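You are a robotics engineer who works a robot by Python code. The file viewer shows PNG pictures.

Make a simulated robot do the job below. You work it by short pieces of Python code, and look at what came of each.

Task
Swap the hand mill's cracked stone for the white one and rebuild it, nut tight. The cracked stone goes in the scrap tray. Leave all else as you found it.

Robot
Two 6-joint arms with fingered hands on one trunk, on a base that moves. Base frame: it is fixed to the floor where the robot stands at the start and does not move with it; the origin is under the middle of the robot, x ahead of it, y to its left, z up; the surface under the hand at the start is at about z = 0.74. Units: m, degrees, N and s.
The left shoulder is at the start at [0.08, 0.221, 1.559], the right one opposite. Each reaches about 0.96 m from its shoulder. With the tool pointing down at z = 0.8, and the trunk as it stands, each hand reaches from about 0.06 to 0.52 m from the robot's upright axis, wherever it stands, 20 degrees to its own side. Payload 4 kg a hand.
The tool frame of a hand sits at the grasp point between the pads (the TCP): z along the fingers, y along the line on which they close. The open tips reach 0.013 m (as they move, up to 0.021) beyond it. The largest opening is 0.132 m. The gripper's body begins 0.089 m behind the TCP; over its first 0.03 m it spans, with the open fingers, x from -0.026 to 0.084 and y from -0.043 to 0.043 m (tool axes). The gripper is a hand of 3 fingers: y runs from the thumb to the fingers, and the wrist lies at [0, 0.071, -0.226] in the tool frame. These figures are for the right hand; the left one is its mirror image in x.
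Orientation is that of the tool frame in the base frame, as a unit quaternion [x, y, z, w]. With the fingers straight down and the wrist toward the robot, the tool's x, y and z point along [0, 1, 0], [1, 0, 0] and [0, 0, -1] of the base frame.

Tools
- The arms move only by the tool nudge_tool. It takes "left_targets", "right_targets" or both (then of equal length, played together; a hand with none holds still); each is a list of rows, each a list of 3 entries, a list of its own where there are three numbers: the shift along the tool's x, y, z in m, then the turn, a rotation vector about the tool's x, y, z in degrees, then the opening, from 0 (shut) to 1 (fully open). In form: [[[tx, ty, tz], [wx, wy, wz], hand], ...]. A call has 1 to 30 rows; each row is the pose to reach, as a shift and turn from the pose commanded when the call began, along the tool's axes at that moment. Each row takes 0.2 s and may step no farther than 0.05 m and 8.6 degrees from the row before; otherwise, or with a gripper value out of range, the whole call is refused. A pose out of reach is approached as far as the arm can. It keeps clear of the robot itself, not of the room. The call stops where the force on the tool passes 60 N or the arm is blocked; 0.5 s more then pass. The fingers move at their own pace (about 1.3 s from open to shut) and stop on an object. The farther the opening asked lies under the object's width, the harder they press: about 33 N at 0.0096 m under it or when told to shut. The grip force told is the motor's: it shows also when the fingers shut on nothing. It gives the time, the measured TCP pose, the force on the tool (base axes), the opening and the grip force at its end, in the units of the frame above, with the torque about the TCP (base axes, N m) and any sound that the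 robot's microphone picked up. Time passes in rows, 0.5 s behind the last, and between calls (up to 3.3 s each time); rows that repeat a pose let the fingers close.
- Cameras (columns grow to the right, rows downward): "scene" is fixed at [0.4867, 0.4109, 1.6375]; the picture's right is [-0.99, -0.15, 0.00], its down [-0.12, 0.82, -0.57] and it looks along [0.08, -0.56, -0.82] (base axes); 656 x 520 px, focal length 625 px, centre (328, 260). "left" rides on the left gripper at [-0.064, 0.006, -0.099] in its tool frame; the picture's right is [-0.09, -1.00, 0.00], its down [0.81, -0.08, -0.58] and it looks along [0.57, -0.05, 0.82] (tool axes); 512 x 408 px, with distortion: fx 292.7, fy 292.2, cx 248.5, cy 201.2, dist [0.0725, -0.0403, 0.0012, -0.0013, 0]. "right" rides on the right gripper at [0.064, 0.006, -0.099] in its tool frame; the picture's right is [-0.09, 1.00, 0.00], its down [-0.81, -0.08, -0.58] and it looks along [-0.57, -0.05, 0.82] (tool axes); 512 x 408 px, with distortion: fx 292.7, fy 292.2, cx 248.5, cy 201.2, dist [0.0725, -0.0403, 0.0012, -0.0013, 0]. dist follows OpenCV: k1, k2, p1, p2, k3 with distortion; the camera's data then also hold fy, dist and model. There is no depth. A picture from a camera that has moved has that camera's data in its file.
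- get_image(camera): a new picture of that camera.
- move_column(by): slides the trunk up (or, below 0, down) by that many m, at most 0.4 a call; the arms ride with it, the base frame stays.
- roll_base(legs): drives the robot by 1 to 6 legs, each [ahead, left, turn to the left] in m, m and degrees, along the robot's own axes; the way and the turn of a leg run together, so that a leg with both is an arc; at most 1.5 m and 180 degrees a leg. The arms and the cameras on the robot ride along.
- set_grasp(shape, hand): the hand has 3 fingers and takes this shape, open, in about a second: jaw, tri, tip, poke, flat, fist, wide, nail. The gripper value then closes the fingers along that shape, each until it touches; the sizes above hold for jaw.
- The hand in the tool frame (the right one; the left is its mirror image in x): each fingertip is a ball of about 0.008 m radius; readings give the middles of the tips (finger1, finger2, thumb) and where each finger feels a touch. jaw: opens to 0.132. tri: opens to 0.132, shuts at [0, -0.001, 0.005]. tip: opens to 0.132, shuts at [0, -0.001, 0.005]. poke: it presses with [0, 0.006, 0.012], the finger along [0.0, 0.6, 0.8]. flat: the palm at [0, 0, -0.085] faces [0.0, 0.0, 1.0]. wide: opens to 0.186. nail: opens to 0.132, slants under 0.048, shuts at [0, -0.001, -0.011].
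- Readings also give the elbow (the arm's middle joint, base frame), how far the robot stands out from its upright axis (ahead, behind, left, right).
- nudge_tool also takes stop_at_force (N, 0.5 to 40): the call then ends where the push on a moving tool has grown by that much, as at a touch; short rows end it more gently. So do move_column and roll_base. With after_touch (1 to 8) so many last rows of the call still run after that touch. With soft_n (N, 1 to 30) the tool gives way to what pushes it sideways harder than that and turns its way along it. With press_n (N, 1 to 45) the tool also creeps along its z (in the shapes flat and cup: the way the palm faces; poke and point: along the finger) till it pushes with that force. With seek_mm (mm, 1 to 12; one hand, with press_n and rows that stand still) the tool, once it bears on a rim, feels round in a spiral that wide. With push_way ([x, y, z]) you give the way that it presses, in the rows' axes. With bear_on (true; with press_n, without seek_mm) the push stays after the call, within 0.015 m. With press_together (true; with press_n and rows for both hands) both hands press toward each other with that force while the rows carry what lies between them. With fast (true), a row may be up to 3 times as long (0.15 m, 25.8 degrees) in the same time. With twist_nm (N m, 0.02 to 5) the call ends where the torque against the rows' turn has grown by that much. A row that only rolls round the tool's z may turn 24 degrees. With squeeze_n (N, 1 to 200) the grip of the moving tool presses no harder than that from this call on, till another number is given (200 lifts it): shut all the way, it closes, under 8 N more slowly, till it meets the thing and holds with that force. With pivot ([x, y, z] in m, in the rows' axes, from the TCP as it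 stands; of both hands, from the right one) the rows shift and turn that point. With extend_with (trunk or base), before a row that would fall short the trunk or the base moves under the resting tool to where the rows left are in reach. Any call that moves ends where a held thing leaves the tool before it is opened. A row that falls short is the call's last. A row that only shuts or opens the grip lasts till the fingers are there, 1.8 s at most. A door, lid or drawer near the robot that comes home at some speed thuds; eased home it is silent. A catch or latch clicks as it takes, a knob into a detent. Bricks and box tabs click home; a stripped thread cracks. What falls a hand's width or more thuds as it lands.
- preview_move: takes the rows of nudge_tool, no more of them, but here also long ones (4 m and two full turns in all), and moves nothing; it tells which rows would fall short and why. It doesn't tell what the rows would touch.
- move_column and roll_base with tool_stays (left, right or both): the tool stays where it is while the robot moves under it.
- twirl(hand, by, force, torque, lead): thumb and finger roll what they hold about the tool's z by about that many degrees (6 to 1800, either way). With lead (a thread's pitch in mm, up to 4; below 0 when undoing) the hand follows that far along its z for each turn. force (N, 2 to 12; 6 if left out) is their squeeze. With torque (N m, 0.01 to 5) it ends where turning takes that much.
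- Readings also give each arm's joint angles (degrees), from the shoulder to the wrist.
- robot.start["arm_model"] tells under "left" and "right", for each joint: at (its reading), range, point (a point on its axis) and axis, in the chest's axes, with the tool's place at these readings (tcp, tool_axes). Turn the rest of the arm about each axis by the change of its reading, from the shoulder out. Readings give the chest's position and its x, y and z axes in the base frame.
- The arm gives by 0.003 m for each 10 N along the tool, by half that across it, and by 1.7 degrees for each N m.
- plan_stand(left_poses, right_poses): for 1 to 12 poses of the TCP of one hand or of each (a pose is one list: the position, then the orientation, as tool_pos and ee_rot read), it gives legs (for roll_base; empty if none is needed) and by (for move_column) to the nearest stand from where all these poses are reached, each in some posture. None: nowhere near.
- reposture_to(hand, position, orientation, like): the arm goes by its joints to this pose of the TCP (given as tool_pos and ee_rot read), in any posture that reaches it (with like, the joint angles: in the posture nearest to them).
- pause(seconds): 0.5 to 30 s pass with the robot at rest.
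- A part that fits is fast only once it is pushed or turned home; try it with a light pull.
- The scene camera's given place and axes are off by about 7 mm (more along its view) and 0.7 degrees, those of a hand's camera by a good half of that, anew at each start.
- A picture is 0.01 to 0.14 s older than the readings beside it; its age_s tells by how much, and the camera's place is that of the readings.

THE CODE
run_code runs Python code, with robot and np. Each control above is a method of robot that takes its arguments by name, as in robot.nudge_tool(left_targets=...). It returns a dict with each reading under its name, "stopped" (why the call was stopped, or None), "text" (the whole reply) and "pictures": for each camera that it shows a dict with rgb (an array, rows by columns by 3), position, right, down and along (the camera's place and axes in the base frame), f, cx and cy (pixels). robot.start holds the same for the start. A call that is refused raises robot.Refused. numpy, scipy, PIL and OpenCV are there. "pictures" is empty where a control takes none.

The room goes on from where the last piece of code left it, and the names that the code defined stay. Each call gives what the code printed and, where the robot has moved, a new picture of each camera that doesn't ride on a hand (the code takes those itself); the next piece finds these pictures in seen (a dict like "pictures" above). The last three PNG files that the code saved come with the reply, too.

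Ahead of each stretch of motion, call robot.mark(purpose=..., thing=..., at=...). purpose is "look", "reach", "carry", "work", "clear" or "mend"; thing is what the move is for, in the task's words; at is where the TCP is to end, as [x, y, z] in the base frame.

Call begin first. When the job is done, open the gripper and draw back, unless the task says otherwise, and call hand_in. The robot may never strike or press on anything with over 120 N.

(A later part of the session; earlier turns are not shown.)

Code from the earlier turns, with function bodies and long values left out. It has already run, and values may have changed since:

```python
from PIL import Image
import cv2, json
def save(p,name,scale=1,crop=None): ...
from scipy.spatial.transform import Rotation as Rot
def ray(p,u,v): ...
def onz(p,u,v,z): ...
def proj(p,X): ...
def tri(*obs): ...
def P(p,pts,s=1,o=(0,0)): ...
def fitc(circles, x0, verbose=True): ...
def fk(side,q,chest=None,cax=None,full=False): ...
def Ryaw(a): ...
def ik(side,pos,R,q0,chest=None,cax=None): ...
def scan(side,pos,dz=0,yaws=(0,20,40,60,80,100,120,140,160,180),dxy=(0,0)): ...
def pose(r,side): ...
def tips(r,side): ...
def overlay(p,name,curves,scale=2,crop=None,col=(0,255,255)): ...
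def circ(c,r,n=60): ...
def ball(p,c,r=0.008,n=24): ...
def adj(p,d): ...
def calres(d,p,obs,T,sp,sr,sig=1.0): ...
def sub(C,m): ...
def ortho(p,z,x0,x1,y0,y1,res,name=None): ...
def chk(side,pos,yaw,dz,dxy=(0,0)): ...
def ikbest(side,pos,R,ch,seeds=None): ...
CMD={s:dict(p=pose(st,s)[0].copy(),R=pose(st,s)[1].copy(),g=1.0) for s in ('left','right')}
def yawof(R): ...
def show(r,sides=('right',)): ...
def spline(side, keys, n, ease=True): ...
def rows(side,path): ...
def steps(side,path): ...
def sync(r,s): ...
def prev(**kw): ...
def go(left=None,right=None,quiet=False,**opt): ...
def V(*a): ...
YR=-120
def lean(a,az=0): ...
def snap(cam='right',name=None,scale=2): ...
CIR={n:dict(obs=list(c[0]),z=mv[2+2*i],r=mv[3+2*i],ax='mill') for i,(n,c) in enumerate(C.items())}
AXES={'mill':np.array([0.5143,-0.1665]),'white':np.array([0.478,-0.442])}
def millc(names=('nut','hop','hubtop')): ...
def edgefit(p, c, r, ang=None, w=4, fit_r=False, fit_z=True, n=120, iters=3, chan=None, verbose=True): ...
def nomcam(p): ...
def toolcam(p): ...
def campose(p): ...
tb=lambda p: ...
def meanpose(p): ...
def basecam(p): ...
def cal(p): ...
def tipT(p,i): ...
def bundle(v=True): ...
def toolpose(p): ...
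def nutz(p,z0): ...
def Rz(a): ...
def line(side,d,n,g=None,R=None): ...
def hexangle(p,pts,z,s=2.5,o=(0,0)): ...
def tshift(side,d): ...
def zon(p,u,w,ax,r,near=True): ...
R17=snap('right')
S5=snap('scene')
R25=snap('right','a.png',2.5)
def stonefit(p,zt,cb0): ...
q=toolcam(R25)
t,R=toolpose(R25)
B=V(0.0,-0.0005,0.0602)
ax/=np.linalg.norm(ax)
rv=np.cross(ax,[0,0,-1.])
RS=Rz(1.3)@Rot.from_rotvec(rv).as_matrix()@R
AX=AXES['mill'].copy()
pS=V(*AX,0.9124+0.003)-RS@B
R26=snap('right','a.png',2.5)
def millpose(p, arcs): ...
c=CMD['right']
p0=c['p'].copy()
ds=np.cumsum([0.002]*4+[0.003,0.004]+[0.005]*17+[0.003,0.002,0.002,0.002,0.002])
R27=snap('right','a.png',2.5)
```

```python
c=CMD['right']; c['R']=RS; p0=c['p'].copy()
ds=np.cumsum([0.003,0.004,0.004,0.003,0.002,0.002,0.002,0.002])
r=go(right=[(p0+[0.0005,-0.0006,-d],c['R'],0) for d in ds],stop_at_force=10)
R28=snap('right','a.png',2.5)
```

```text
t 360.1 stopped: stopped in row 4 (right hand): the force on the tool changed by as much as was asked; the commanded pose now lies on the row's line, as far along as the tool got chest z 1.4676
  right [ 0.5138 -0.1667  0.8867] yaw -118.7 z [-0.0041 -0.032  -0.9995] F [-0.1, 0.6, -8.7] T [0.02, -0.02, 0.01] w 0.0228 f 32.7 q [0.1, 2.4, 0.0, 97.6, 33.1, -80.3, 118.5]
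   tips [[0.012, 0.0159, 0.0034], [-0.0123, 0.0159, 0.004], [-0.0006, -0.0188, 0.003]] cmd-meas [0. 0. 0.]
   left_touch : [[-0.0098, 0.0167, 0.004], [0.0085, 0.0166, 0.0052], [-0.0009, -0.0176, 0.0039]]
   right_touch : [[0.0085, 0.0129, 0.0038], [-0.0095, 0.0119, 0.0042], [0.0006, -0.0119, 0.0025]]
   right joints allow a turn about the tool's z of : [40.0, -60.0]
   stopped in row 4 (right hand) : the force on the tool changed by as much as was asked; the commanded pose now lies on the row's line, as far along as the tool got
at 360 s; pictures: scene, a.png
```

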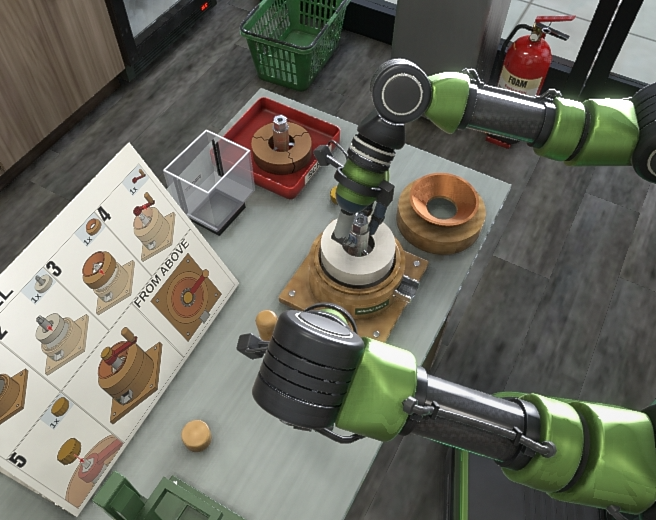

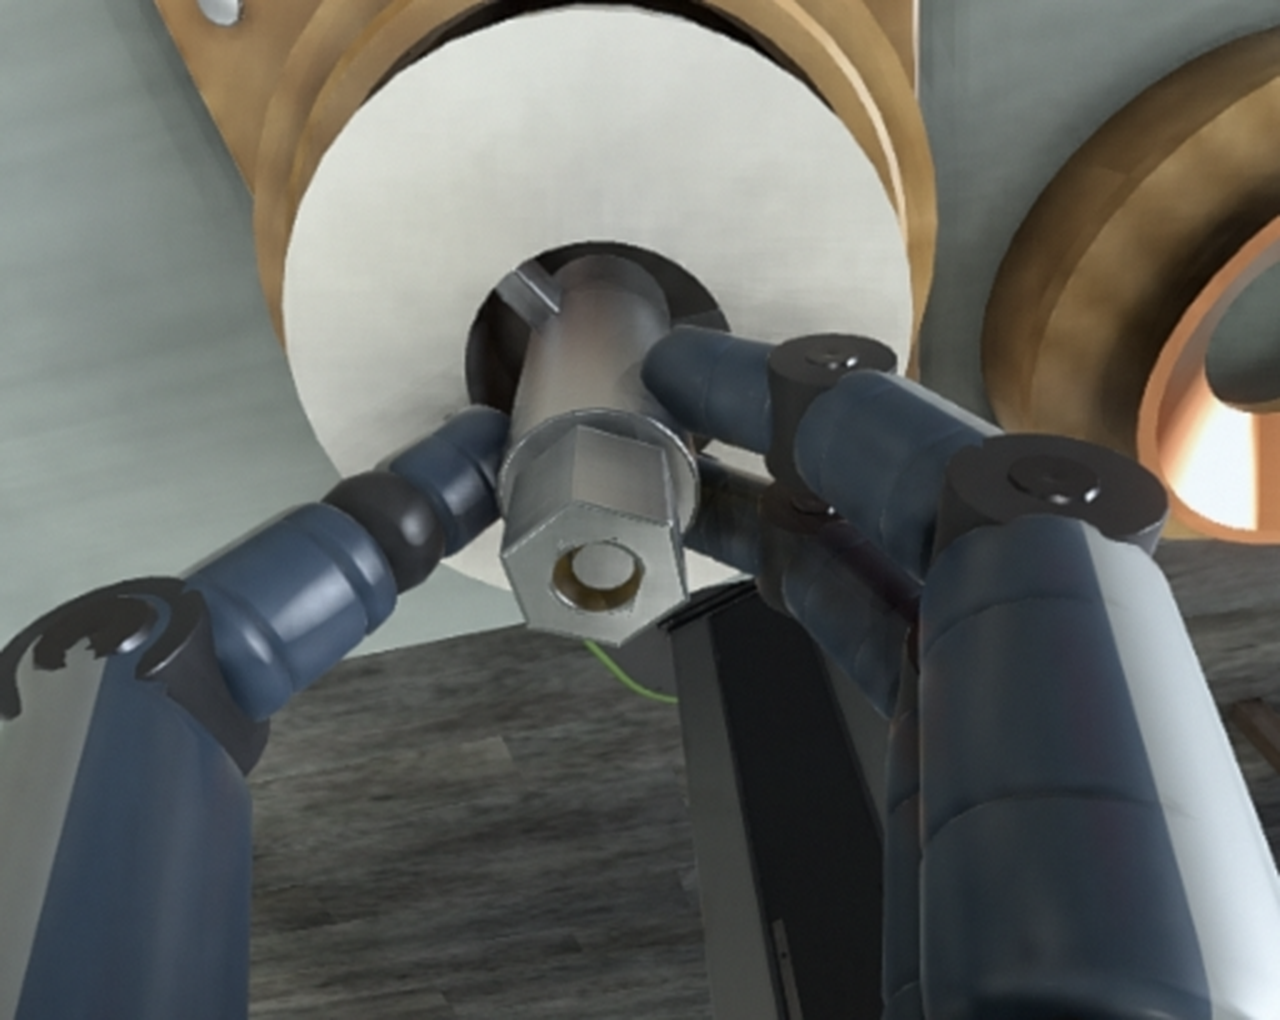

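```python
print(r['text'][-900:])
for p,cb,tp in ((R27,(604,574),(606,551)),(R28,(598,577),(603,566))):
    cs,ch,cb_=stonefit(p,0.031,cb); t,R=meanpose(p); q=toolcam(p)
    print('tool',t,'top',t+R@cs,'bore',t+R@cb_)
    zt=(R.T@(V(*AX,0.9124)-t)); print('tip expected in tool',zt,'seen',onz(q,tp[0]/2.5,tp[1]/2.5,zt[2]))
a=np.hstack([cv2.resize(p['rgb'][195:262,195:285],None,fx=8,fy=8,interpolation=cv2.INTER_CUBIC) for p in (R27,R28)]);Image.fromarray(a).save('a.png')
S7=snap('scene'); save(S7,'b.png',10,(300,210,420,320))
overlay(cal(R28),'c.png',millc(('lipin','body')),4,(90,0,390,150))
```

```text
_force: [-0.1, 0.6, -8.7]
right_torque: [0.02, -0.02, 0.01]
right_grip_width: 0.0228
right_finger_force: 32.7
right_shape: jaw
right_fingertips: [[0.012, 0.0159, 0.0034], [-0.0123, 0.0159, 0.004], [-0.0006, -0.0188, 0.003]]
right_touch: [[0.0085, 0.0129, 0.0038], [-0.0095, 0.0119, 0.0042], [0.0006, -0.0119, 0.0025]]
right_joint angles: [0.1, 2.4, 0.0, 97.6, 33.1, -80.3, 118.5]
right_elbow: [0.1312, -0.222, 1.0963]
right joints allow a turn about the tool's z of: [40.0, -60.0]
trunk travel left (down, up): [-0.721, 0.119]
robot x, y, heading: [-0.0043, 0.0012, -0.3]
stands out: [0.617, 0.29, 0.295, 0.293]
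chest position: [0.0058, -0.0023, 1.4676]
chest axes: [[1.0, 0.0001, -0.0039], [-0.0001, 1.0, 0.0004], [0.0039, -0.0004, 1.0]]
stopped in row 4 (right hand): the force on the tool changed by as much as was asked; the commanded pose now lies on the row's line, as far along as the tool got
c [ 0.0004 -0.0004  0.0306] r 0.0580 med px 0.49 n 54
c [ 0.0005 -0.0001  0.0306] r 0.0257 med px 0.24 n 52
c [ 0.0007  0.002  -0.0274] r 0.0057 med px 0.56 n 118
tool [ 0.5137 -0.1666  0.8884] top [ 0.5141 -0.1675  0.8578] bore [ 0.5134 -0.1678  0.9159]
tip expected in tool [ 0.0009  0.0023 -0.0239] seen [ 0.0017  0.0019 -0.0239]
c [ 0.0004 -0.0004  0.0304] r 0.0580 med px 0.33 n 54
c [ 0.0005 -0.0002  0.0304] r 0.0257 med px 0.23 n 52
c [ 0.0005  0.0011 -0.0276] r 0.0057 med px 0.60 n 119
tool [ 0.514  -0.1674  0.8865] top [ 0.5144 -0.1683  0.8561] bore [ 0.5141 -0.1677  0.9141]
tip expected in tool [ 0.0003  0.0019 -0.0259] seen [ 0.0008  0.0015 -0.0259]
at 360 s; pictures: a.png, b.png, c.png
```

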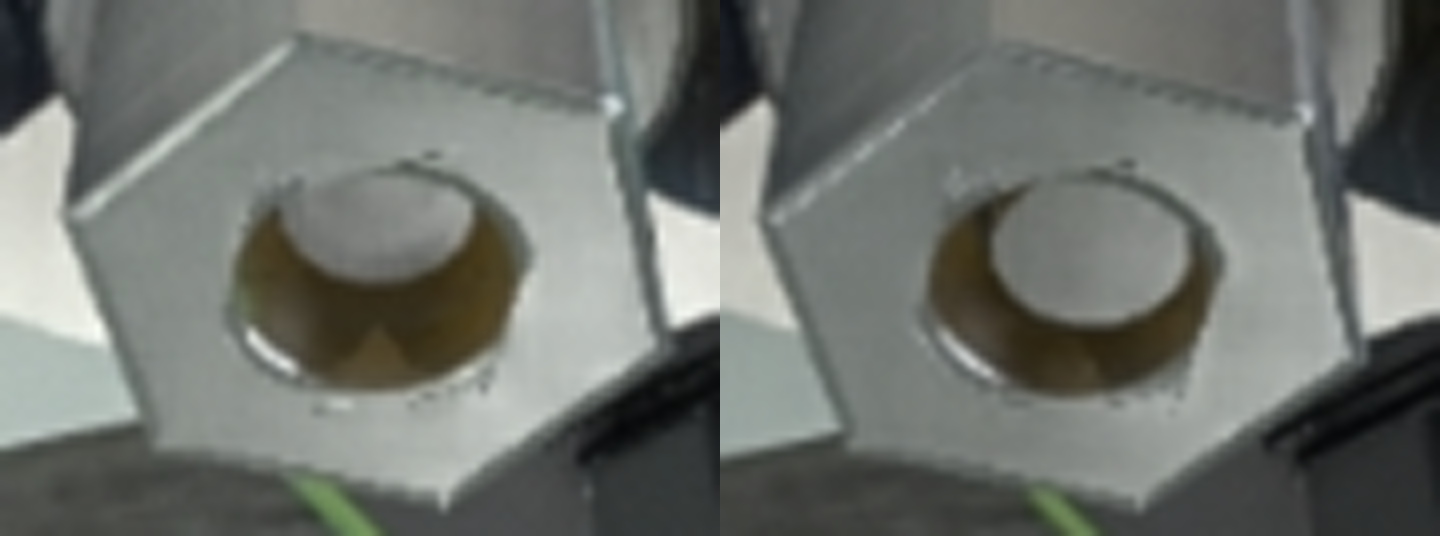

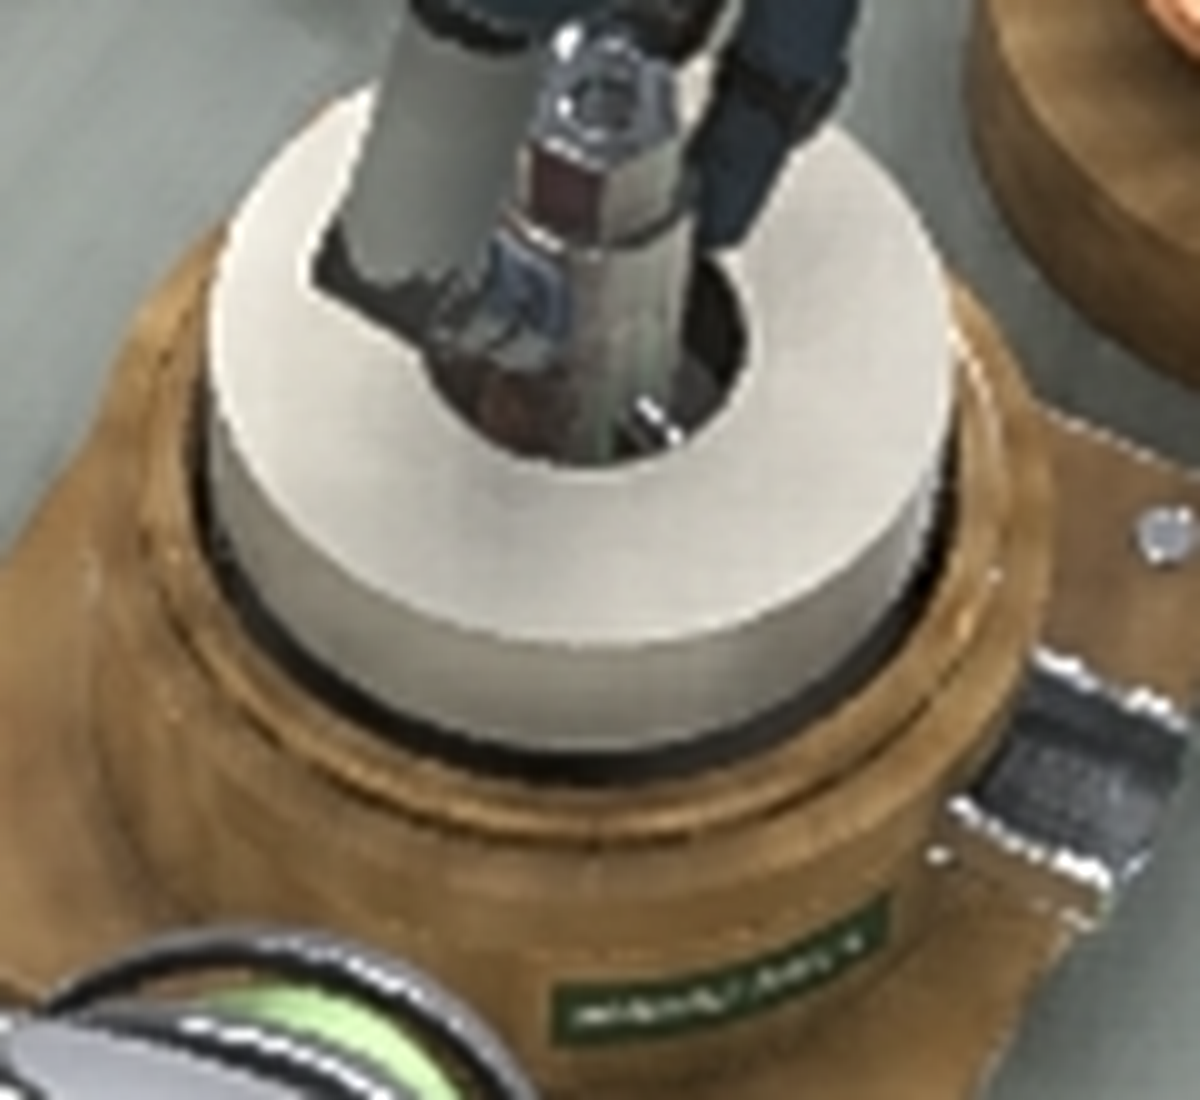

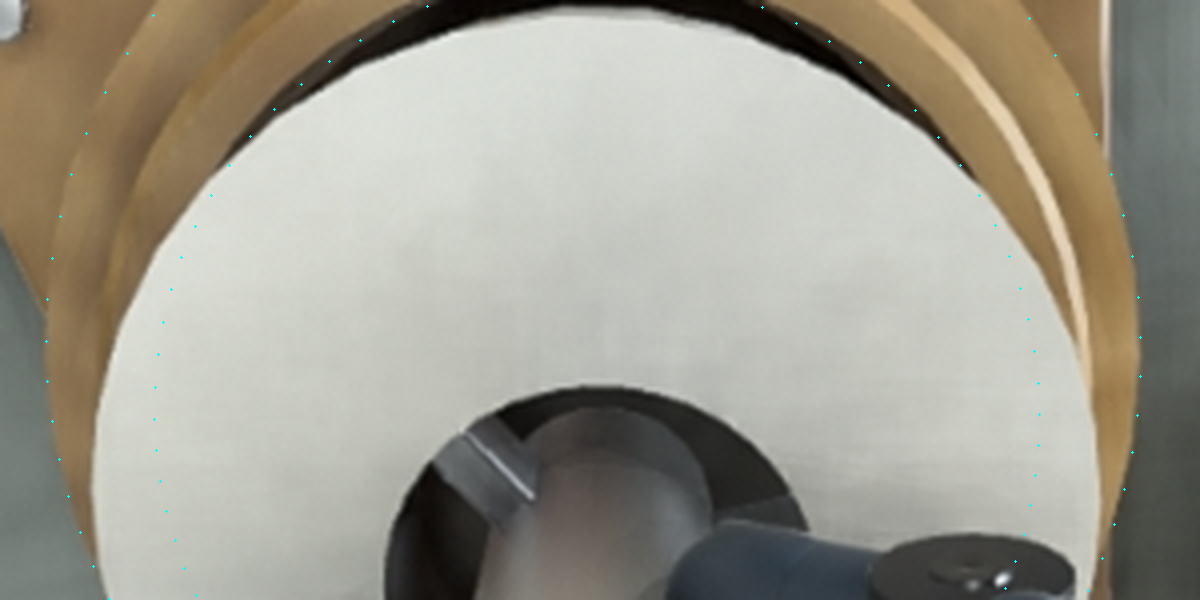

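```python
c=CMD['right']; c['R']=RS
robot.mark(purpose='work',thing='white stone',at=[AX[0],AX[1],0.871])
way=(RS.T@V(0,0,-1)).tolist()
r=go(right=[(c['p'],c['R'],0)]*8,press_n=10,seek_mm=2,push_way=way)
print(r['text'][-400:])
R29=snap('right','a.png',2.5)
```

```text
t 378.6 stopped: None chest z 1.4687
  right [ 0.5134 -0.1672  0.8714] yaw -118.9 z [-0.0041 -0.032  -0.9995] F [1.4, -3.0, -7.2] T [0.02, 0.02, 0.02] w 0.0224 f 33.0 q [-0.1, 2.3, 0.0, 95.1, 33.3, -78.0, 117.2]
   tips [[0.012, 0.0159, 0.0034], [-0.0123, 0.0159, 0.004], [-0.0006, -0.0188, 0.003]] cmd-meas [0. 0. 0.]
   left_mean force : [0.02, 0.02, -1.13]
   left_touch : [[-0.0098, 0.0166, 0.0041], [0.0081, 0.0174, 0.0045], [-0.0007, -0.0179, 0.0038]]
   right_mean force : [-0.55, -1.11, -5.26]
   right_touch : [[0.0078, 0.0131, 0.0043], [-0.0078, 0.0122, 0.0044], [-0.0004, -0.0126, 0.0032]]
   right joints allow a turn about the tool's z of : [40.0, -60.0]
   the right tool went since the first touch : [-0.0005, 0.0, 0.0009]
.222, 1.0963]
right joints allow a turn about the tool's z of: [40.0, -60.0]
the right tool went since the first touch: [-0.0005, 0.0, 0.0009]
trunk travel left (down, up): [-0.721, 0.119]
robot x, y, heading: [-0.0044, 0.0011, -0.3]
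stands out: [0.617, 0.29, 0.294, 0.294]
chest position: [0.0043, -0.0006, 1.4687]
chest axes: [[1.0, -0.0002, -0.0033], [0.0002, 1.0, 0.0009], [0.0033, -0.0009, 1.0]]
at 379 s; pictures: scene, a.png
```

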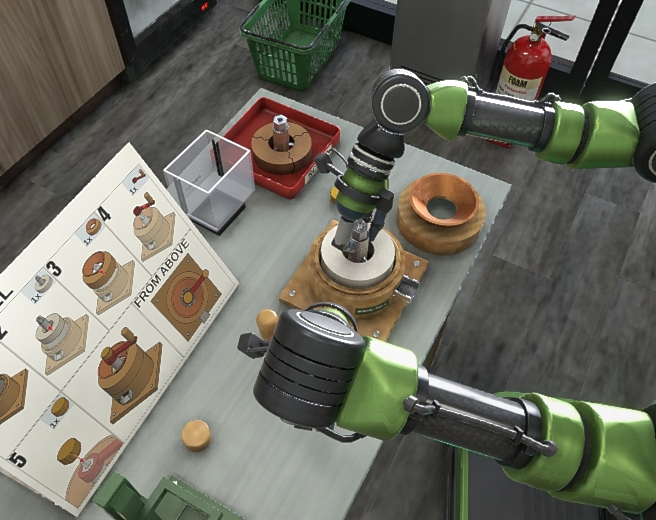

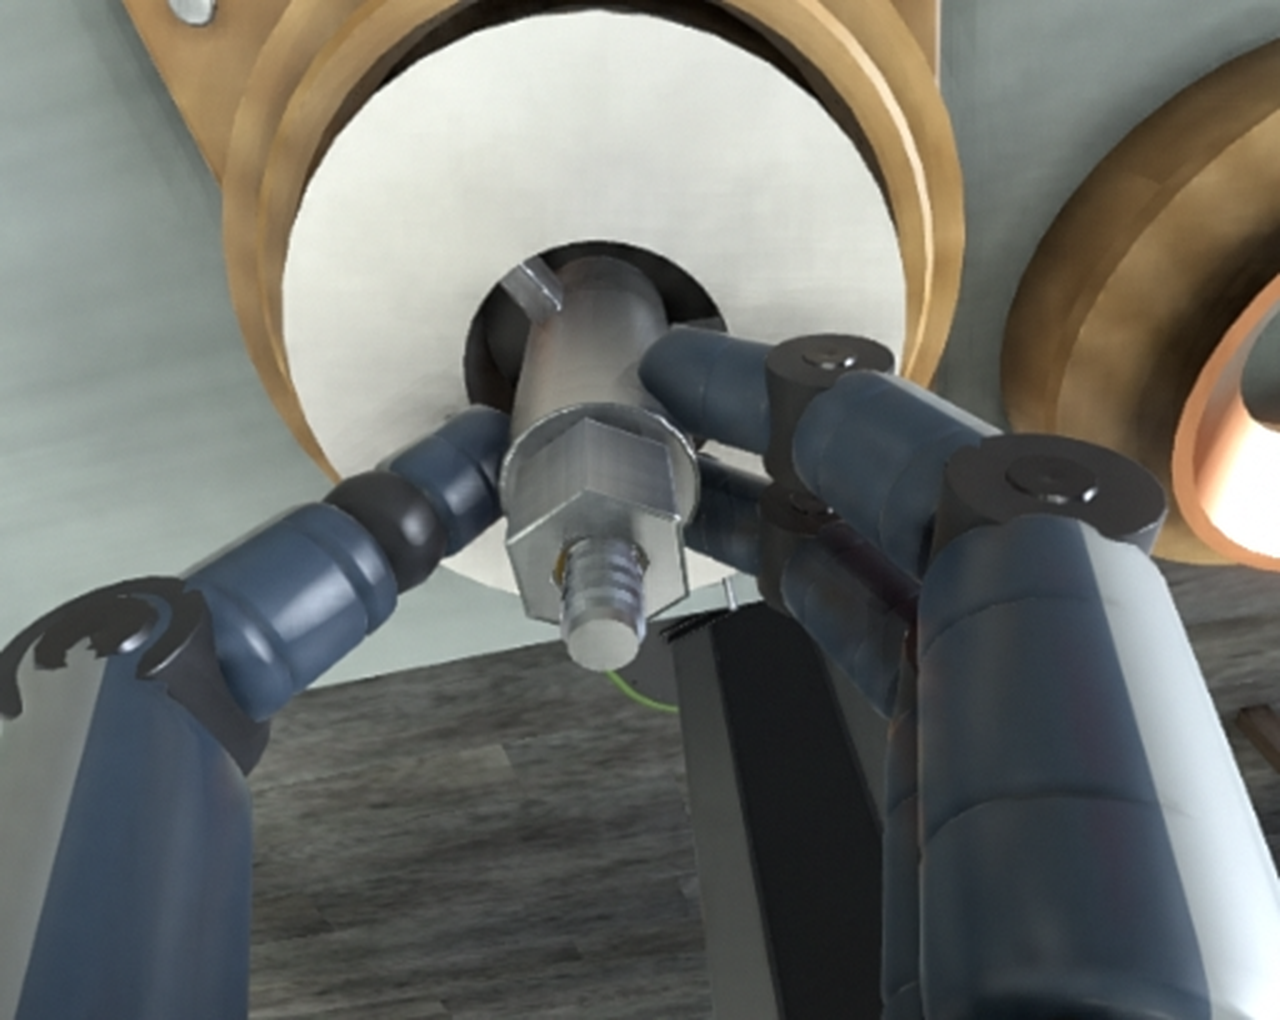

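```python
save(R29,'a.png',10,(195,160,285,275))
cs,_,_=edgefit(toolcam(R29),[0,0,0.031],0.058,w=5,ang=[(-85,85)]); t,R=meanpose(R29); print('white top',t+R@cs)
cs,_,_=edgefit(toolcam(R17),[0,0,0.033],0.058,w=5,ang=[(-75,75)],chan=(1,1,1)); t,R=meanpose(R17); print('old top',t+R@cs)
hexangle(cal(R29),[(584,491),(681,516),(688,595),(526,615),(506,544)],0.8985)
hexangle(cal(R17),[(570,485),(670,505),(688,584),(535,614),(504,539)],0.8985)
```

```text
c [ 0.0001 -0.0009  0.0317] r 0.0580 med px 0.31 n 57
white top [ 0.5139 -0.1674  0.8393]
c [0.0003 0.0007 0.0334] r 0.0580 med px 0.24 n 48
old top [ 0.5136 -0.1684  0.8397]
hex c [ 0.5146 -0.1682] R 0.0123 corner angle 34.5 rms 0.00022
hex c [ 0.5141 -0.169 ] R 0.0125 corner angle 39.1 rms 0.00026
at 379 s; pictures: a.png
```

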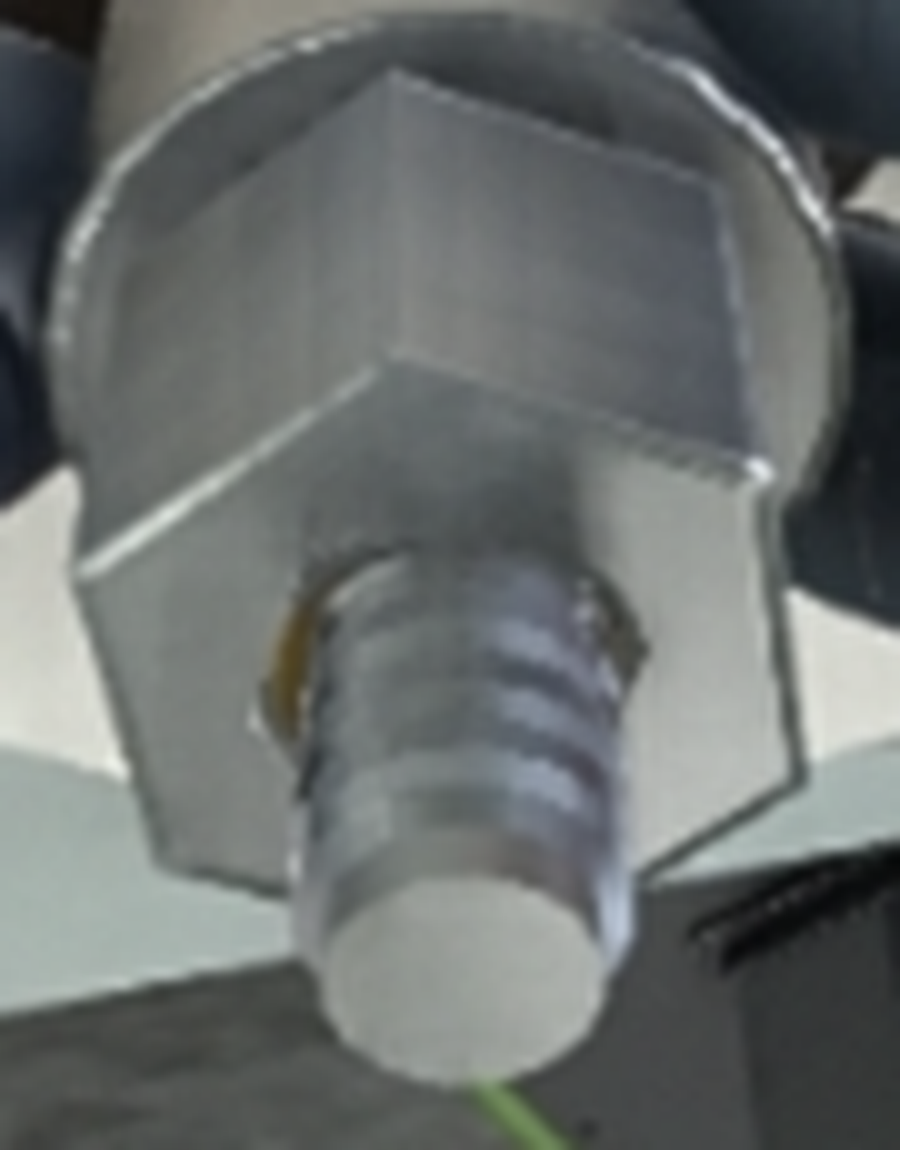

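```python
c=CMD['right']; c['R']=RS; p0=c['p'].copy(); A3=V(*AX,0)
def about(a,dz=0): return (A3+Rz(a)@(p0-A3)+[0,0,dz],Rz(a)@RS)
pr=[(*about(3),0),(*about(6.5,-0.001),0),(*about(6.5,-0.001),0.36),(*about(6.5,-0.001),0.36)]
r=go(right=pr)
R30=snap('right','a.png',2.5)
```

```text
t 380.2 stopped: None chest z 1.4693
  right [ 0.5142 -0.1649  0.8718] yaw -112.2 z [-0.0006 -0.0345 -0.9994] F [0.6, 0.2, -0.9] T [-0.03, 0.0, 0.0] w 0.0472 f 0.0 q [0.4, 3.6, 0.0, 93.3, 35.3, -81.8, 111.1]
   tips [[0.011, 0.0319, 0.0044], [-0.0121, 0.0318, 0.0051], [0.0001, -0.032, 0.0041]] cmd-meas [-0.0009 -0.0023 -0.0014]
   left_mean force : [0.12, 0.14, -0.94]
   left_touch : [[-0.0099, 0.0168, 0.0041], [0.0079, 0.0171, 0.0044], [-0.0011, -0.0181, 0.0034]]
   right_mean force : [-0.35, -0.45, 0.04]
   right joints allow a turn about the tool's z of : [50.0, -50.0]
at 380 s; pictures: scene, a.png
```

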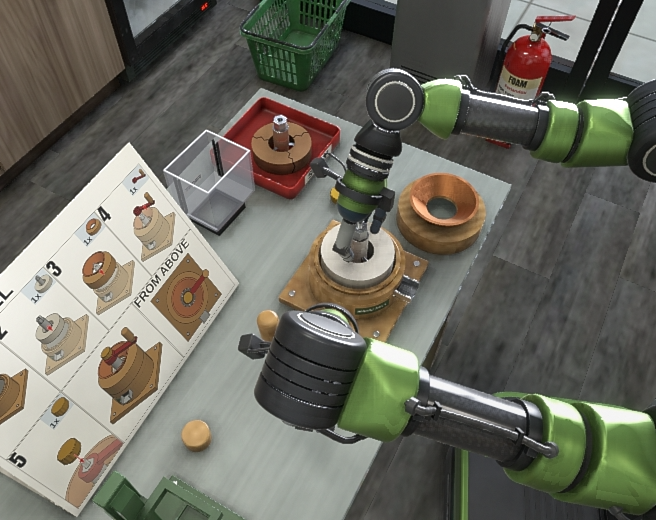

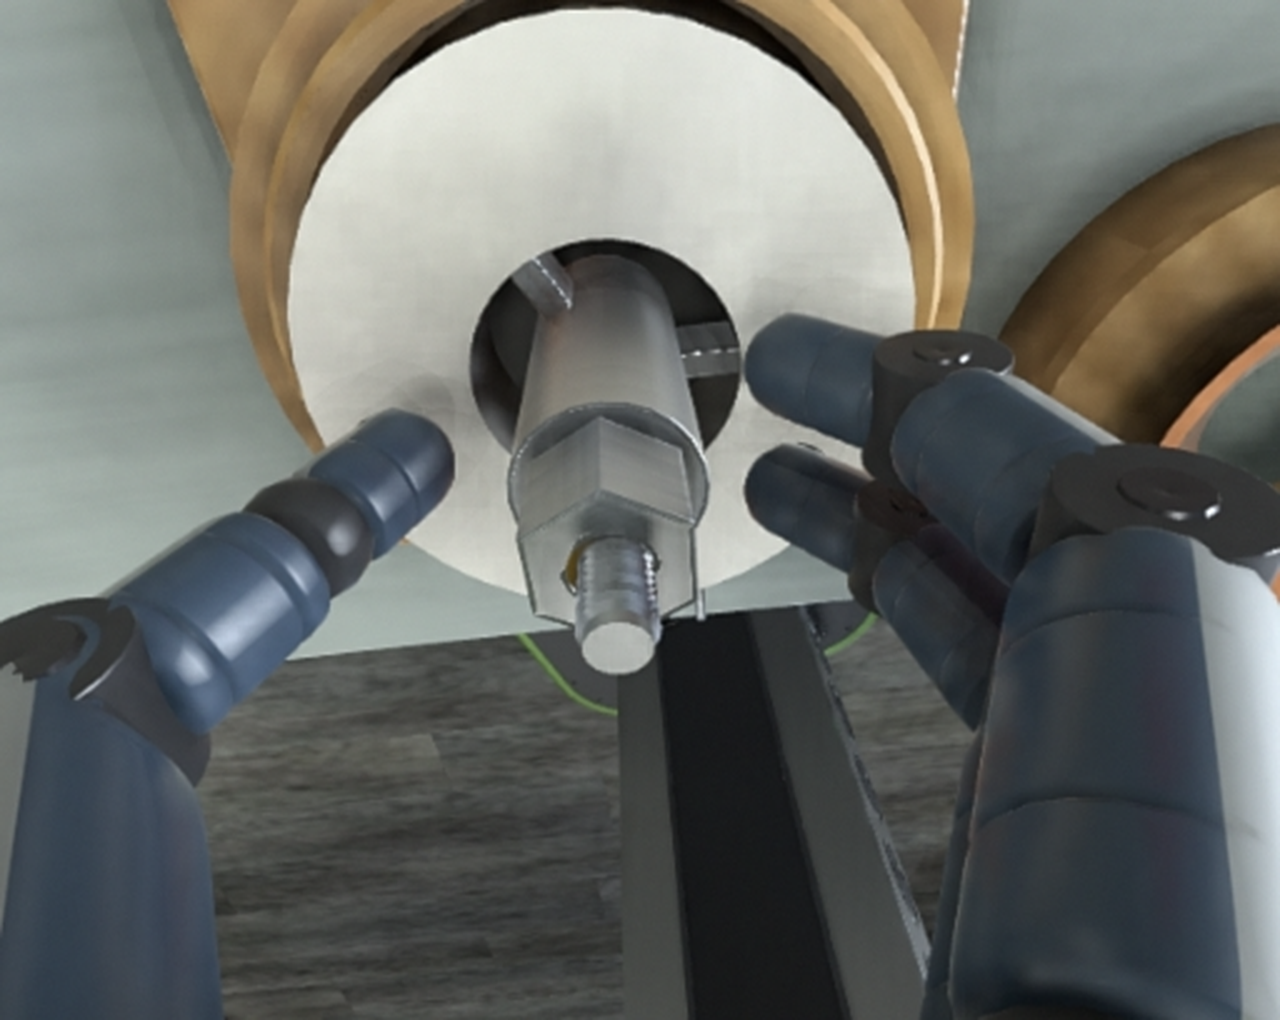

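```python
hexangle(cal(R30),[(599,490),(694,522),(697,603),(536,615),(518,540)],0.8985)
cs,_,_=edgefit(toolcam(R30),[0,0,0.031],0.058,w=5,ang=[(-85,85)]); t,R=meanpose(R30); print('white top',t+R@cs)
c=CMD['right']; c['p'],c['R']=t.copy(),R.copy()
CV=V(0.3762,-0.3300)
robot.mark(purpose='reach',thing='cover with hopper',at=[CV[0],CV[1],0.80])
pr=spline('right',[(0.3,V(*AX,0.93),Ryaw(-116),0.4),(0.5,V(0.485,-0.202,0.945),Ryaw(YR),0.55),(0.78,V(0.40,-0.302,0.905),Ryaw(YR),0.9),(1,V(*CV,0.845),Ryaw(YR),1.0)],17)
for p,R,g in pr:
    th=p+R@[0,-(0.009+0.066*g),0.005]; print(p,'thumb r %.3f z %.3f'%(np.linalg.norm(th[:2]-AX),th[2]-0.008))
print(steps('right',pr))
```

```text
hex c [ 0.5137 -0.1667] R 0.0126 corner angle 38.1 rms 0.00019
c [0.0004 0.0004 0.031 ] r 0.0580 med px 0.29 n 57
white top [ 0.5142 -0.1665  0.8407]
[ 0.514  -0.165   0.8806] thumb r 0.036 z 0.867
[ 0.514  -0.1652  0.8912] thumb r 0.036 z 0.878
[ 0.5139 -0.1656  0.9027] thumb r 0.036 z 0.889
[ 0.5138 -0.1663  0.914 ] thumb r 0.036 z 0.901
[ 0.5137 -0.1673  0.9241] thumb r 0.036 z 0.911
[ 0.513  -0.1692  0.9321] thumb r 0.035 z 0.919
[ 0.5055 -0.1783  0.9393] thumb r 0.026 z 0.926
[ 0.4922 -0.1936  0.9442] thumb r 0.012 z 0.931
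[ 0.4764 -0.2122  0.9439] thumb r 0.013 z 0.931
[ 0.4525 -0.2403  0.9364] thumb r 0.042 z 0.923
[ 0.4267 -0.2706  0.9244] thumb r 0.075 z 0.911
[ 0.4062 -0.2947  0.9111] thumb r 0.101 z 0.898
[ 0.395  -0.3079  0.8984] thumb r 0.115 z 0.885
[ 0.3868 -0.3175  0.8842] thumb r 0.126 z 0.871
[ 0.381  -0.3244  0.8696] thumb r 0.133 z 0.857
[ 0.3776 -0.3284  0.8562] thumb r 0.137 z 0.843
[ 0.3762 -0.33    0.845 ] thumb r 0.139 z 0.832
(np.float64(0.04163432267946826), np.float64(1.788564117321013))
at 380 s; pictures: none, as the robot has not moved
```

```python
r=go(right=pr)
R31=snap('right'); q=toolcam(R31)
cc,_,_=edgefit(q,[0,0,0.044],CIR['hop']['r'],w=6,ang=[(-75,75),(110,250)])
ch,_,_=edgefit(q,[0,0,0.069],0.0277,w=5,ang=[(-90,90)],fit_z=True)
print(meanpose(R31)[0],meanpose(R31)[1][:,2])
overlay(q,'a.png',[circ(cc,0.0608,90)],2.5)
```

```text
t 384.1 stopped: None chest z 1.4672
  right [ 0.3755 -0.3301  0.8449] yaw -119.9 z [ 0.0005  0.0019 -1.    ] F [0.0, 0.2, -0.2] T [0.03, -0.01, -0.03] w 0.1323 f 0.0 q [33.4, -11.1, 0.0, 103.8, 40.1, -94.2, 89.0]
   tips [[0.0125, 0.0736, 0.0058], [-0.012, 0.0734, 0.0043], [-0.0001, -0.0754, 0.0043]] cmd-meas [0.0007 0.0001 0.0001]
   left_touch : [[-0.0099, 0.0174, 0.0031], [0.0084, 0.0164, 0.0044], [-0.0006, -0.0176, 0.004]]
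   right joints allow a turn about the tool's z of : [70.0, -30.0]
c [ 0.0017 -0.0022  0.0424] r 0.0608 med px 0.15 n 83
c [ 0.0012 -0.0022  0.0716] r 0.0277 med px 0.23 n 60
[ 0.3746 -0.3296  0.8453] [-0.0007  0.0014 -1.    ]
at 384 s; pictures: scene, a.png
```

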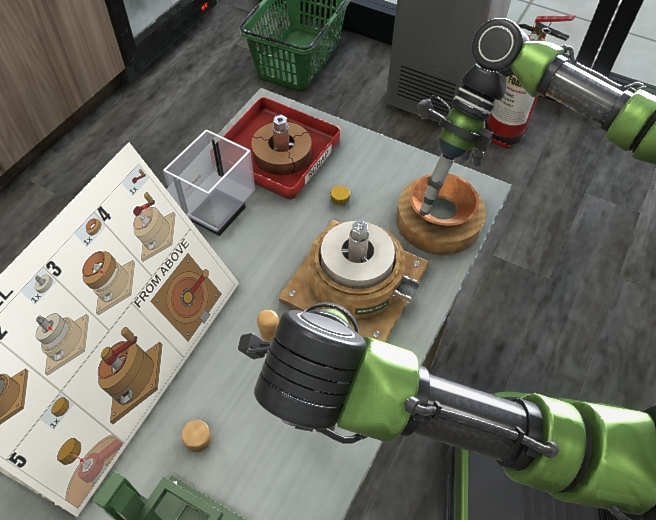

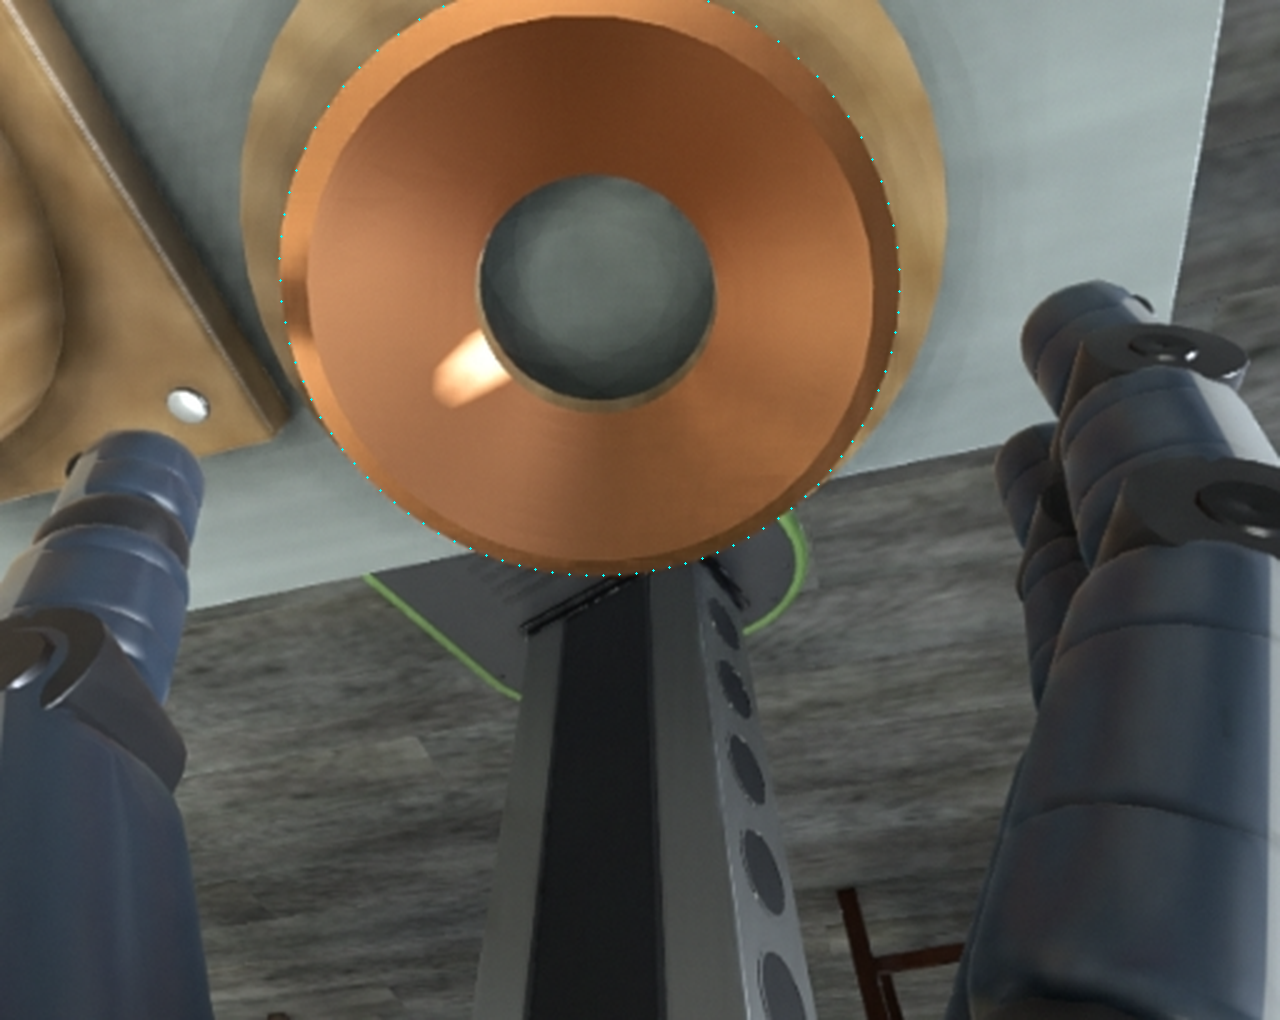

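```python
c=CMD['right']
r=go(right=spline('right',[(0.5,c['p']+tshift('right',[0.001,-0.0026,0.024]),c['R'],1.0),(1,c['p']+tshift('right',[0.001,-0.0026,0.044]),c['R'],1.0)],6))
R32=snap('right'); cc,_,_=edgefit(toolcam(R32),[0,0,-0.001],CIR['hop']['r'],w=4)
if np.linalg.norm(r['right_contact_force'])<4 and np.linalg.norm(cc[:2])<0.0035:
    r=go(right=[(c['p'],c['R'],0.7)]*2,squeeze_n=28)
    R33=snap('right'); cc,_,_=edgefit(toolcam(R33),[0,0,-0.001],CIR['hop']['r'],w=4)
    if r['right_finger_force']>20 and len(r['right_touch'])==3:
        robot.mark(purpose='carry',thing='cover with hopper',at=[AX[0],AX[1],0.875])
        c['p']=meanpose(R33)[0]; p0=c['p'].copy(); tgt=V(*AX,0)-c['R']@V(cc[0],cc[1],0)
        pr=spline('right',[(0.17,p0+[0,0,0.05],c['R'],0.7),(0.36,V(0.392,-0.311,0.955),c['R'],0.7),(0.52,V(0.455,-0.237,0.998),c['R'],0.7),(0.68,tgt+[-0.002,-0.002,0.99],c['R'],0.7),(0.8,tgt+[0,0,0.95],c['R'],0.7),(1,tgt+[0,0,0.893],c['R'],0.7)],25)
        print(steps('right',pr))
        for p,R,g in pr: print(p,'dist %.3f bottom %.3f'%(np.linalg.norm(p[:2]-AX),p[2]-0.060))
```

```text
t 385.8 stopped: None chest z 1.4672
  right [ 0.3777 -0.3278  0.7973] yaw -120.0 z [ 0.0005  0.0019 -1.    ] F [0.6, -0.2, 0.1] T [-0.02, 0.0, -0.01] w 0.1323 f 0.1 q [32.8, -9.9, 0.0, 95.1, 40.0, -88.0, 84.7]
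   tips [[0.0125, 0.0736, 0.0058], [-0.012, 0.0734, 0.0043], [-0.0001, -0.0754, 0.0043]] cmd-meas [ 0.0007 -0.0004  0.0037]
   left_touch : [[-0.0099, 0.0165, 0.0043], [0.008, 0.0173, 0.0051], [-0.0022, -0.0183, 0.0047]]
   right joints allow a turn about the tool's z of : [70.0, -50.0]
c [-0.0002  0.0011 -0.0029] r 0.0608 med px 0.23 n 110
t 386.9 stopped: None chest z 1.4673
  right [ 0.3776 -0.3275  0.7971] yaw -119.8 z [ 0.0024  0.0014 -1.    ] F [-0.6, 0.0, -0.2] T [0.1, -0.06, 0.04] w 0.1177 f 27.9 q [32.9, -9.9, 0.0, 95.0, 40.2, -88.1, 84.5]
   tips [[0.0124, 0.0649, 0.0062], [-0.0114, 0.0655, 0.0064], [0.0001, -0.0648, 0.0051]] cmd-meas [ 0.0008 -0.0007  0.0039]
   left_mean force : [-0.1, -0.11, -1.42]
   left_touch : [[-0.0103, 0.0173, 0.005], [0.0076, 0.0165, 0.0048], [-0.0009, -0.0181, 0.0038]]
   right_mean force : [-0.29, 0.03, 0.3]
   right_touch : [[0.0108, 0.0613, -0.0027], [-0.0107, 0.0606, -0.0031], [0.0008, -0.0588, -0.003]]
   right joints allow a turn about the tool's z of : [70.0, -50.0]
c [ 0.0003  0.0014 -0.0031] r 0.0608 med px 0.24 n 103
(np.float64(0.038780540731512686), np.float64(0.0))
[ 0.378  -0.3278  0.8029] dist 0.209 bottom 0.743
[ 0.378  -0.3278  0.8091] dist 0.209 bottom 0.749
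[ 0.378  -0.3278  0.8175] dist 0.209 bottom 0.758
[ 0.378  -0.3278  0.8285] dist 0.209 bottom 0.768
[ 0.378  -0.3278  0.8419] dist 0.209 bottom 0.782
[ 0.3783 -0.3275  0.8587] dist 0.209 bottom 0.799
[ 0.38   -0.3254  0.8834] dist 0.206 bottom 0.823
[ 0.3833 -0.3214  0.9127] dist 0.201 bottom 0.853
[ 0.3881 -0.3157  0.9406] dist 0.193 bottom 0.881
[ 0.3949 -0.3076  0.9609] dist 0.183 bottom 0.901
[ 0.4119 -0.2877  0.9788] dist 0.157 bottom 0.919
[ 0.4353 -0.2602  0.993 ] dist 0.121 bottom 0.933
[ 0.4569 -0.2347  0.998 ] dist 0.087 bottom 0.938
[ 0.479  -0.2084  0.9969] dist 0.053 bottom 0.937
[ 0.5    -0.1832  0.9944] dist 0.020 bottom 0.934
[ 0.5115 -0.1695  0.9907] dist 0.002 bottom 0.931
[ 0.513  -0.1679  0.9811] dist 0.001 bottom 0.921
[ 0.5138 -0.1672  0.9633] dist 0.001 bottom 0.903
[ 0.514  -0.167   0.9477] dist 0.001 bottom 0.888
[ 0.514  -0.167   0.9354] dist 0.001 bottom 0.875
[ 0.514  -0.167   0.9243] dist 0.001 bottom 0.864
[ 0.514  -0.167   0.9144] dist 0.001 bottom 0.854
[ 0.514  -0.167   0.9059] dist 0.001 bottom 0.846
[ 0.514  -0.167   0.8988] dist 0.001 bottom 0.839
[ 0.514 -0.167  0.893] dist 0.001 bottom 0.833
at 387 s; pictures: scene
```

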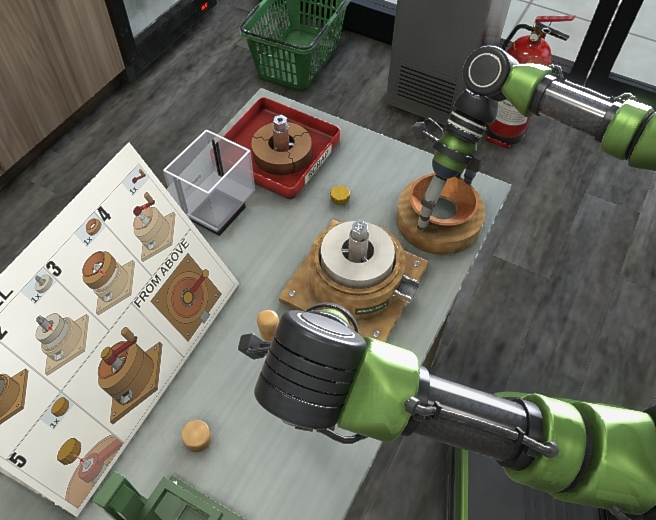

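```python
r=go(right=pr)
R34=snap('right','a.png',2.5); q=toolcam(R34)
cc,_,_=edgefit(q,[0,0,-0.003],CIR['hop']['r'],w=4)
ch,_,_=edgefit(q,[0,0,0.0225],0.0277,w=4)
t,R=meanpose(R34); print(t,R[:,2]); zt=R.T@(V(*AX,0.9124)-t); print('tip expected',zt)
S8=snap('scene'); save(S8,'b.png',8,(290,190,430,330))
```

```text
t 392.4 stopped: None chest z 1.4688
  right [ 0.5135 -0.1681  0.8951] yaw -120.0 z [ 0. -0. -1.] F [0.4, 0.5, -2.1] T [0.01, 0.01, -0.02] w 0.1173 f 28.2 q [1.3, 2.2, 0.0, 98.5, 34.9, -80.5, 119.1]
   tips [[0.0124, 0.0649, 0.0062], [-0.0114, 0.0655, 0.0064], [0.0001, -0.0648, 0.0051]] cmd-meas [ 0.0005  0.0011 -0.0021]
   left_touch : [[-0.0103, 0.0169, 0.0038], [0.0081, 0.0171, 0.0048], [-0.001, -0.0175, 0.0038]]
   right_touch : [[0.0111, 0.0609, -0.0027], [-0.0101, 0.0612, -0.003], [0.0012, -0.0594, -0.0019]]
   right joints allow a turn about the tool's z of : [40.0, -60.0]
c [ 0.0008  0.0014 -0.0027] r 0.0608 med px 0.50 n 103
c [0.0011 0.0017 0.0216] r 0.0277 med px 0.23 n 103
[ 0.513  -0.1681  0.8948] [-0.0006  0.     -1.    ]
tip expected [ 0.0006 -0.0001 -0.0176]
at 392 s; pictures: scene, a.png, b.png
```

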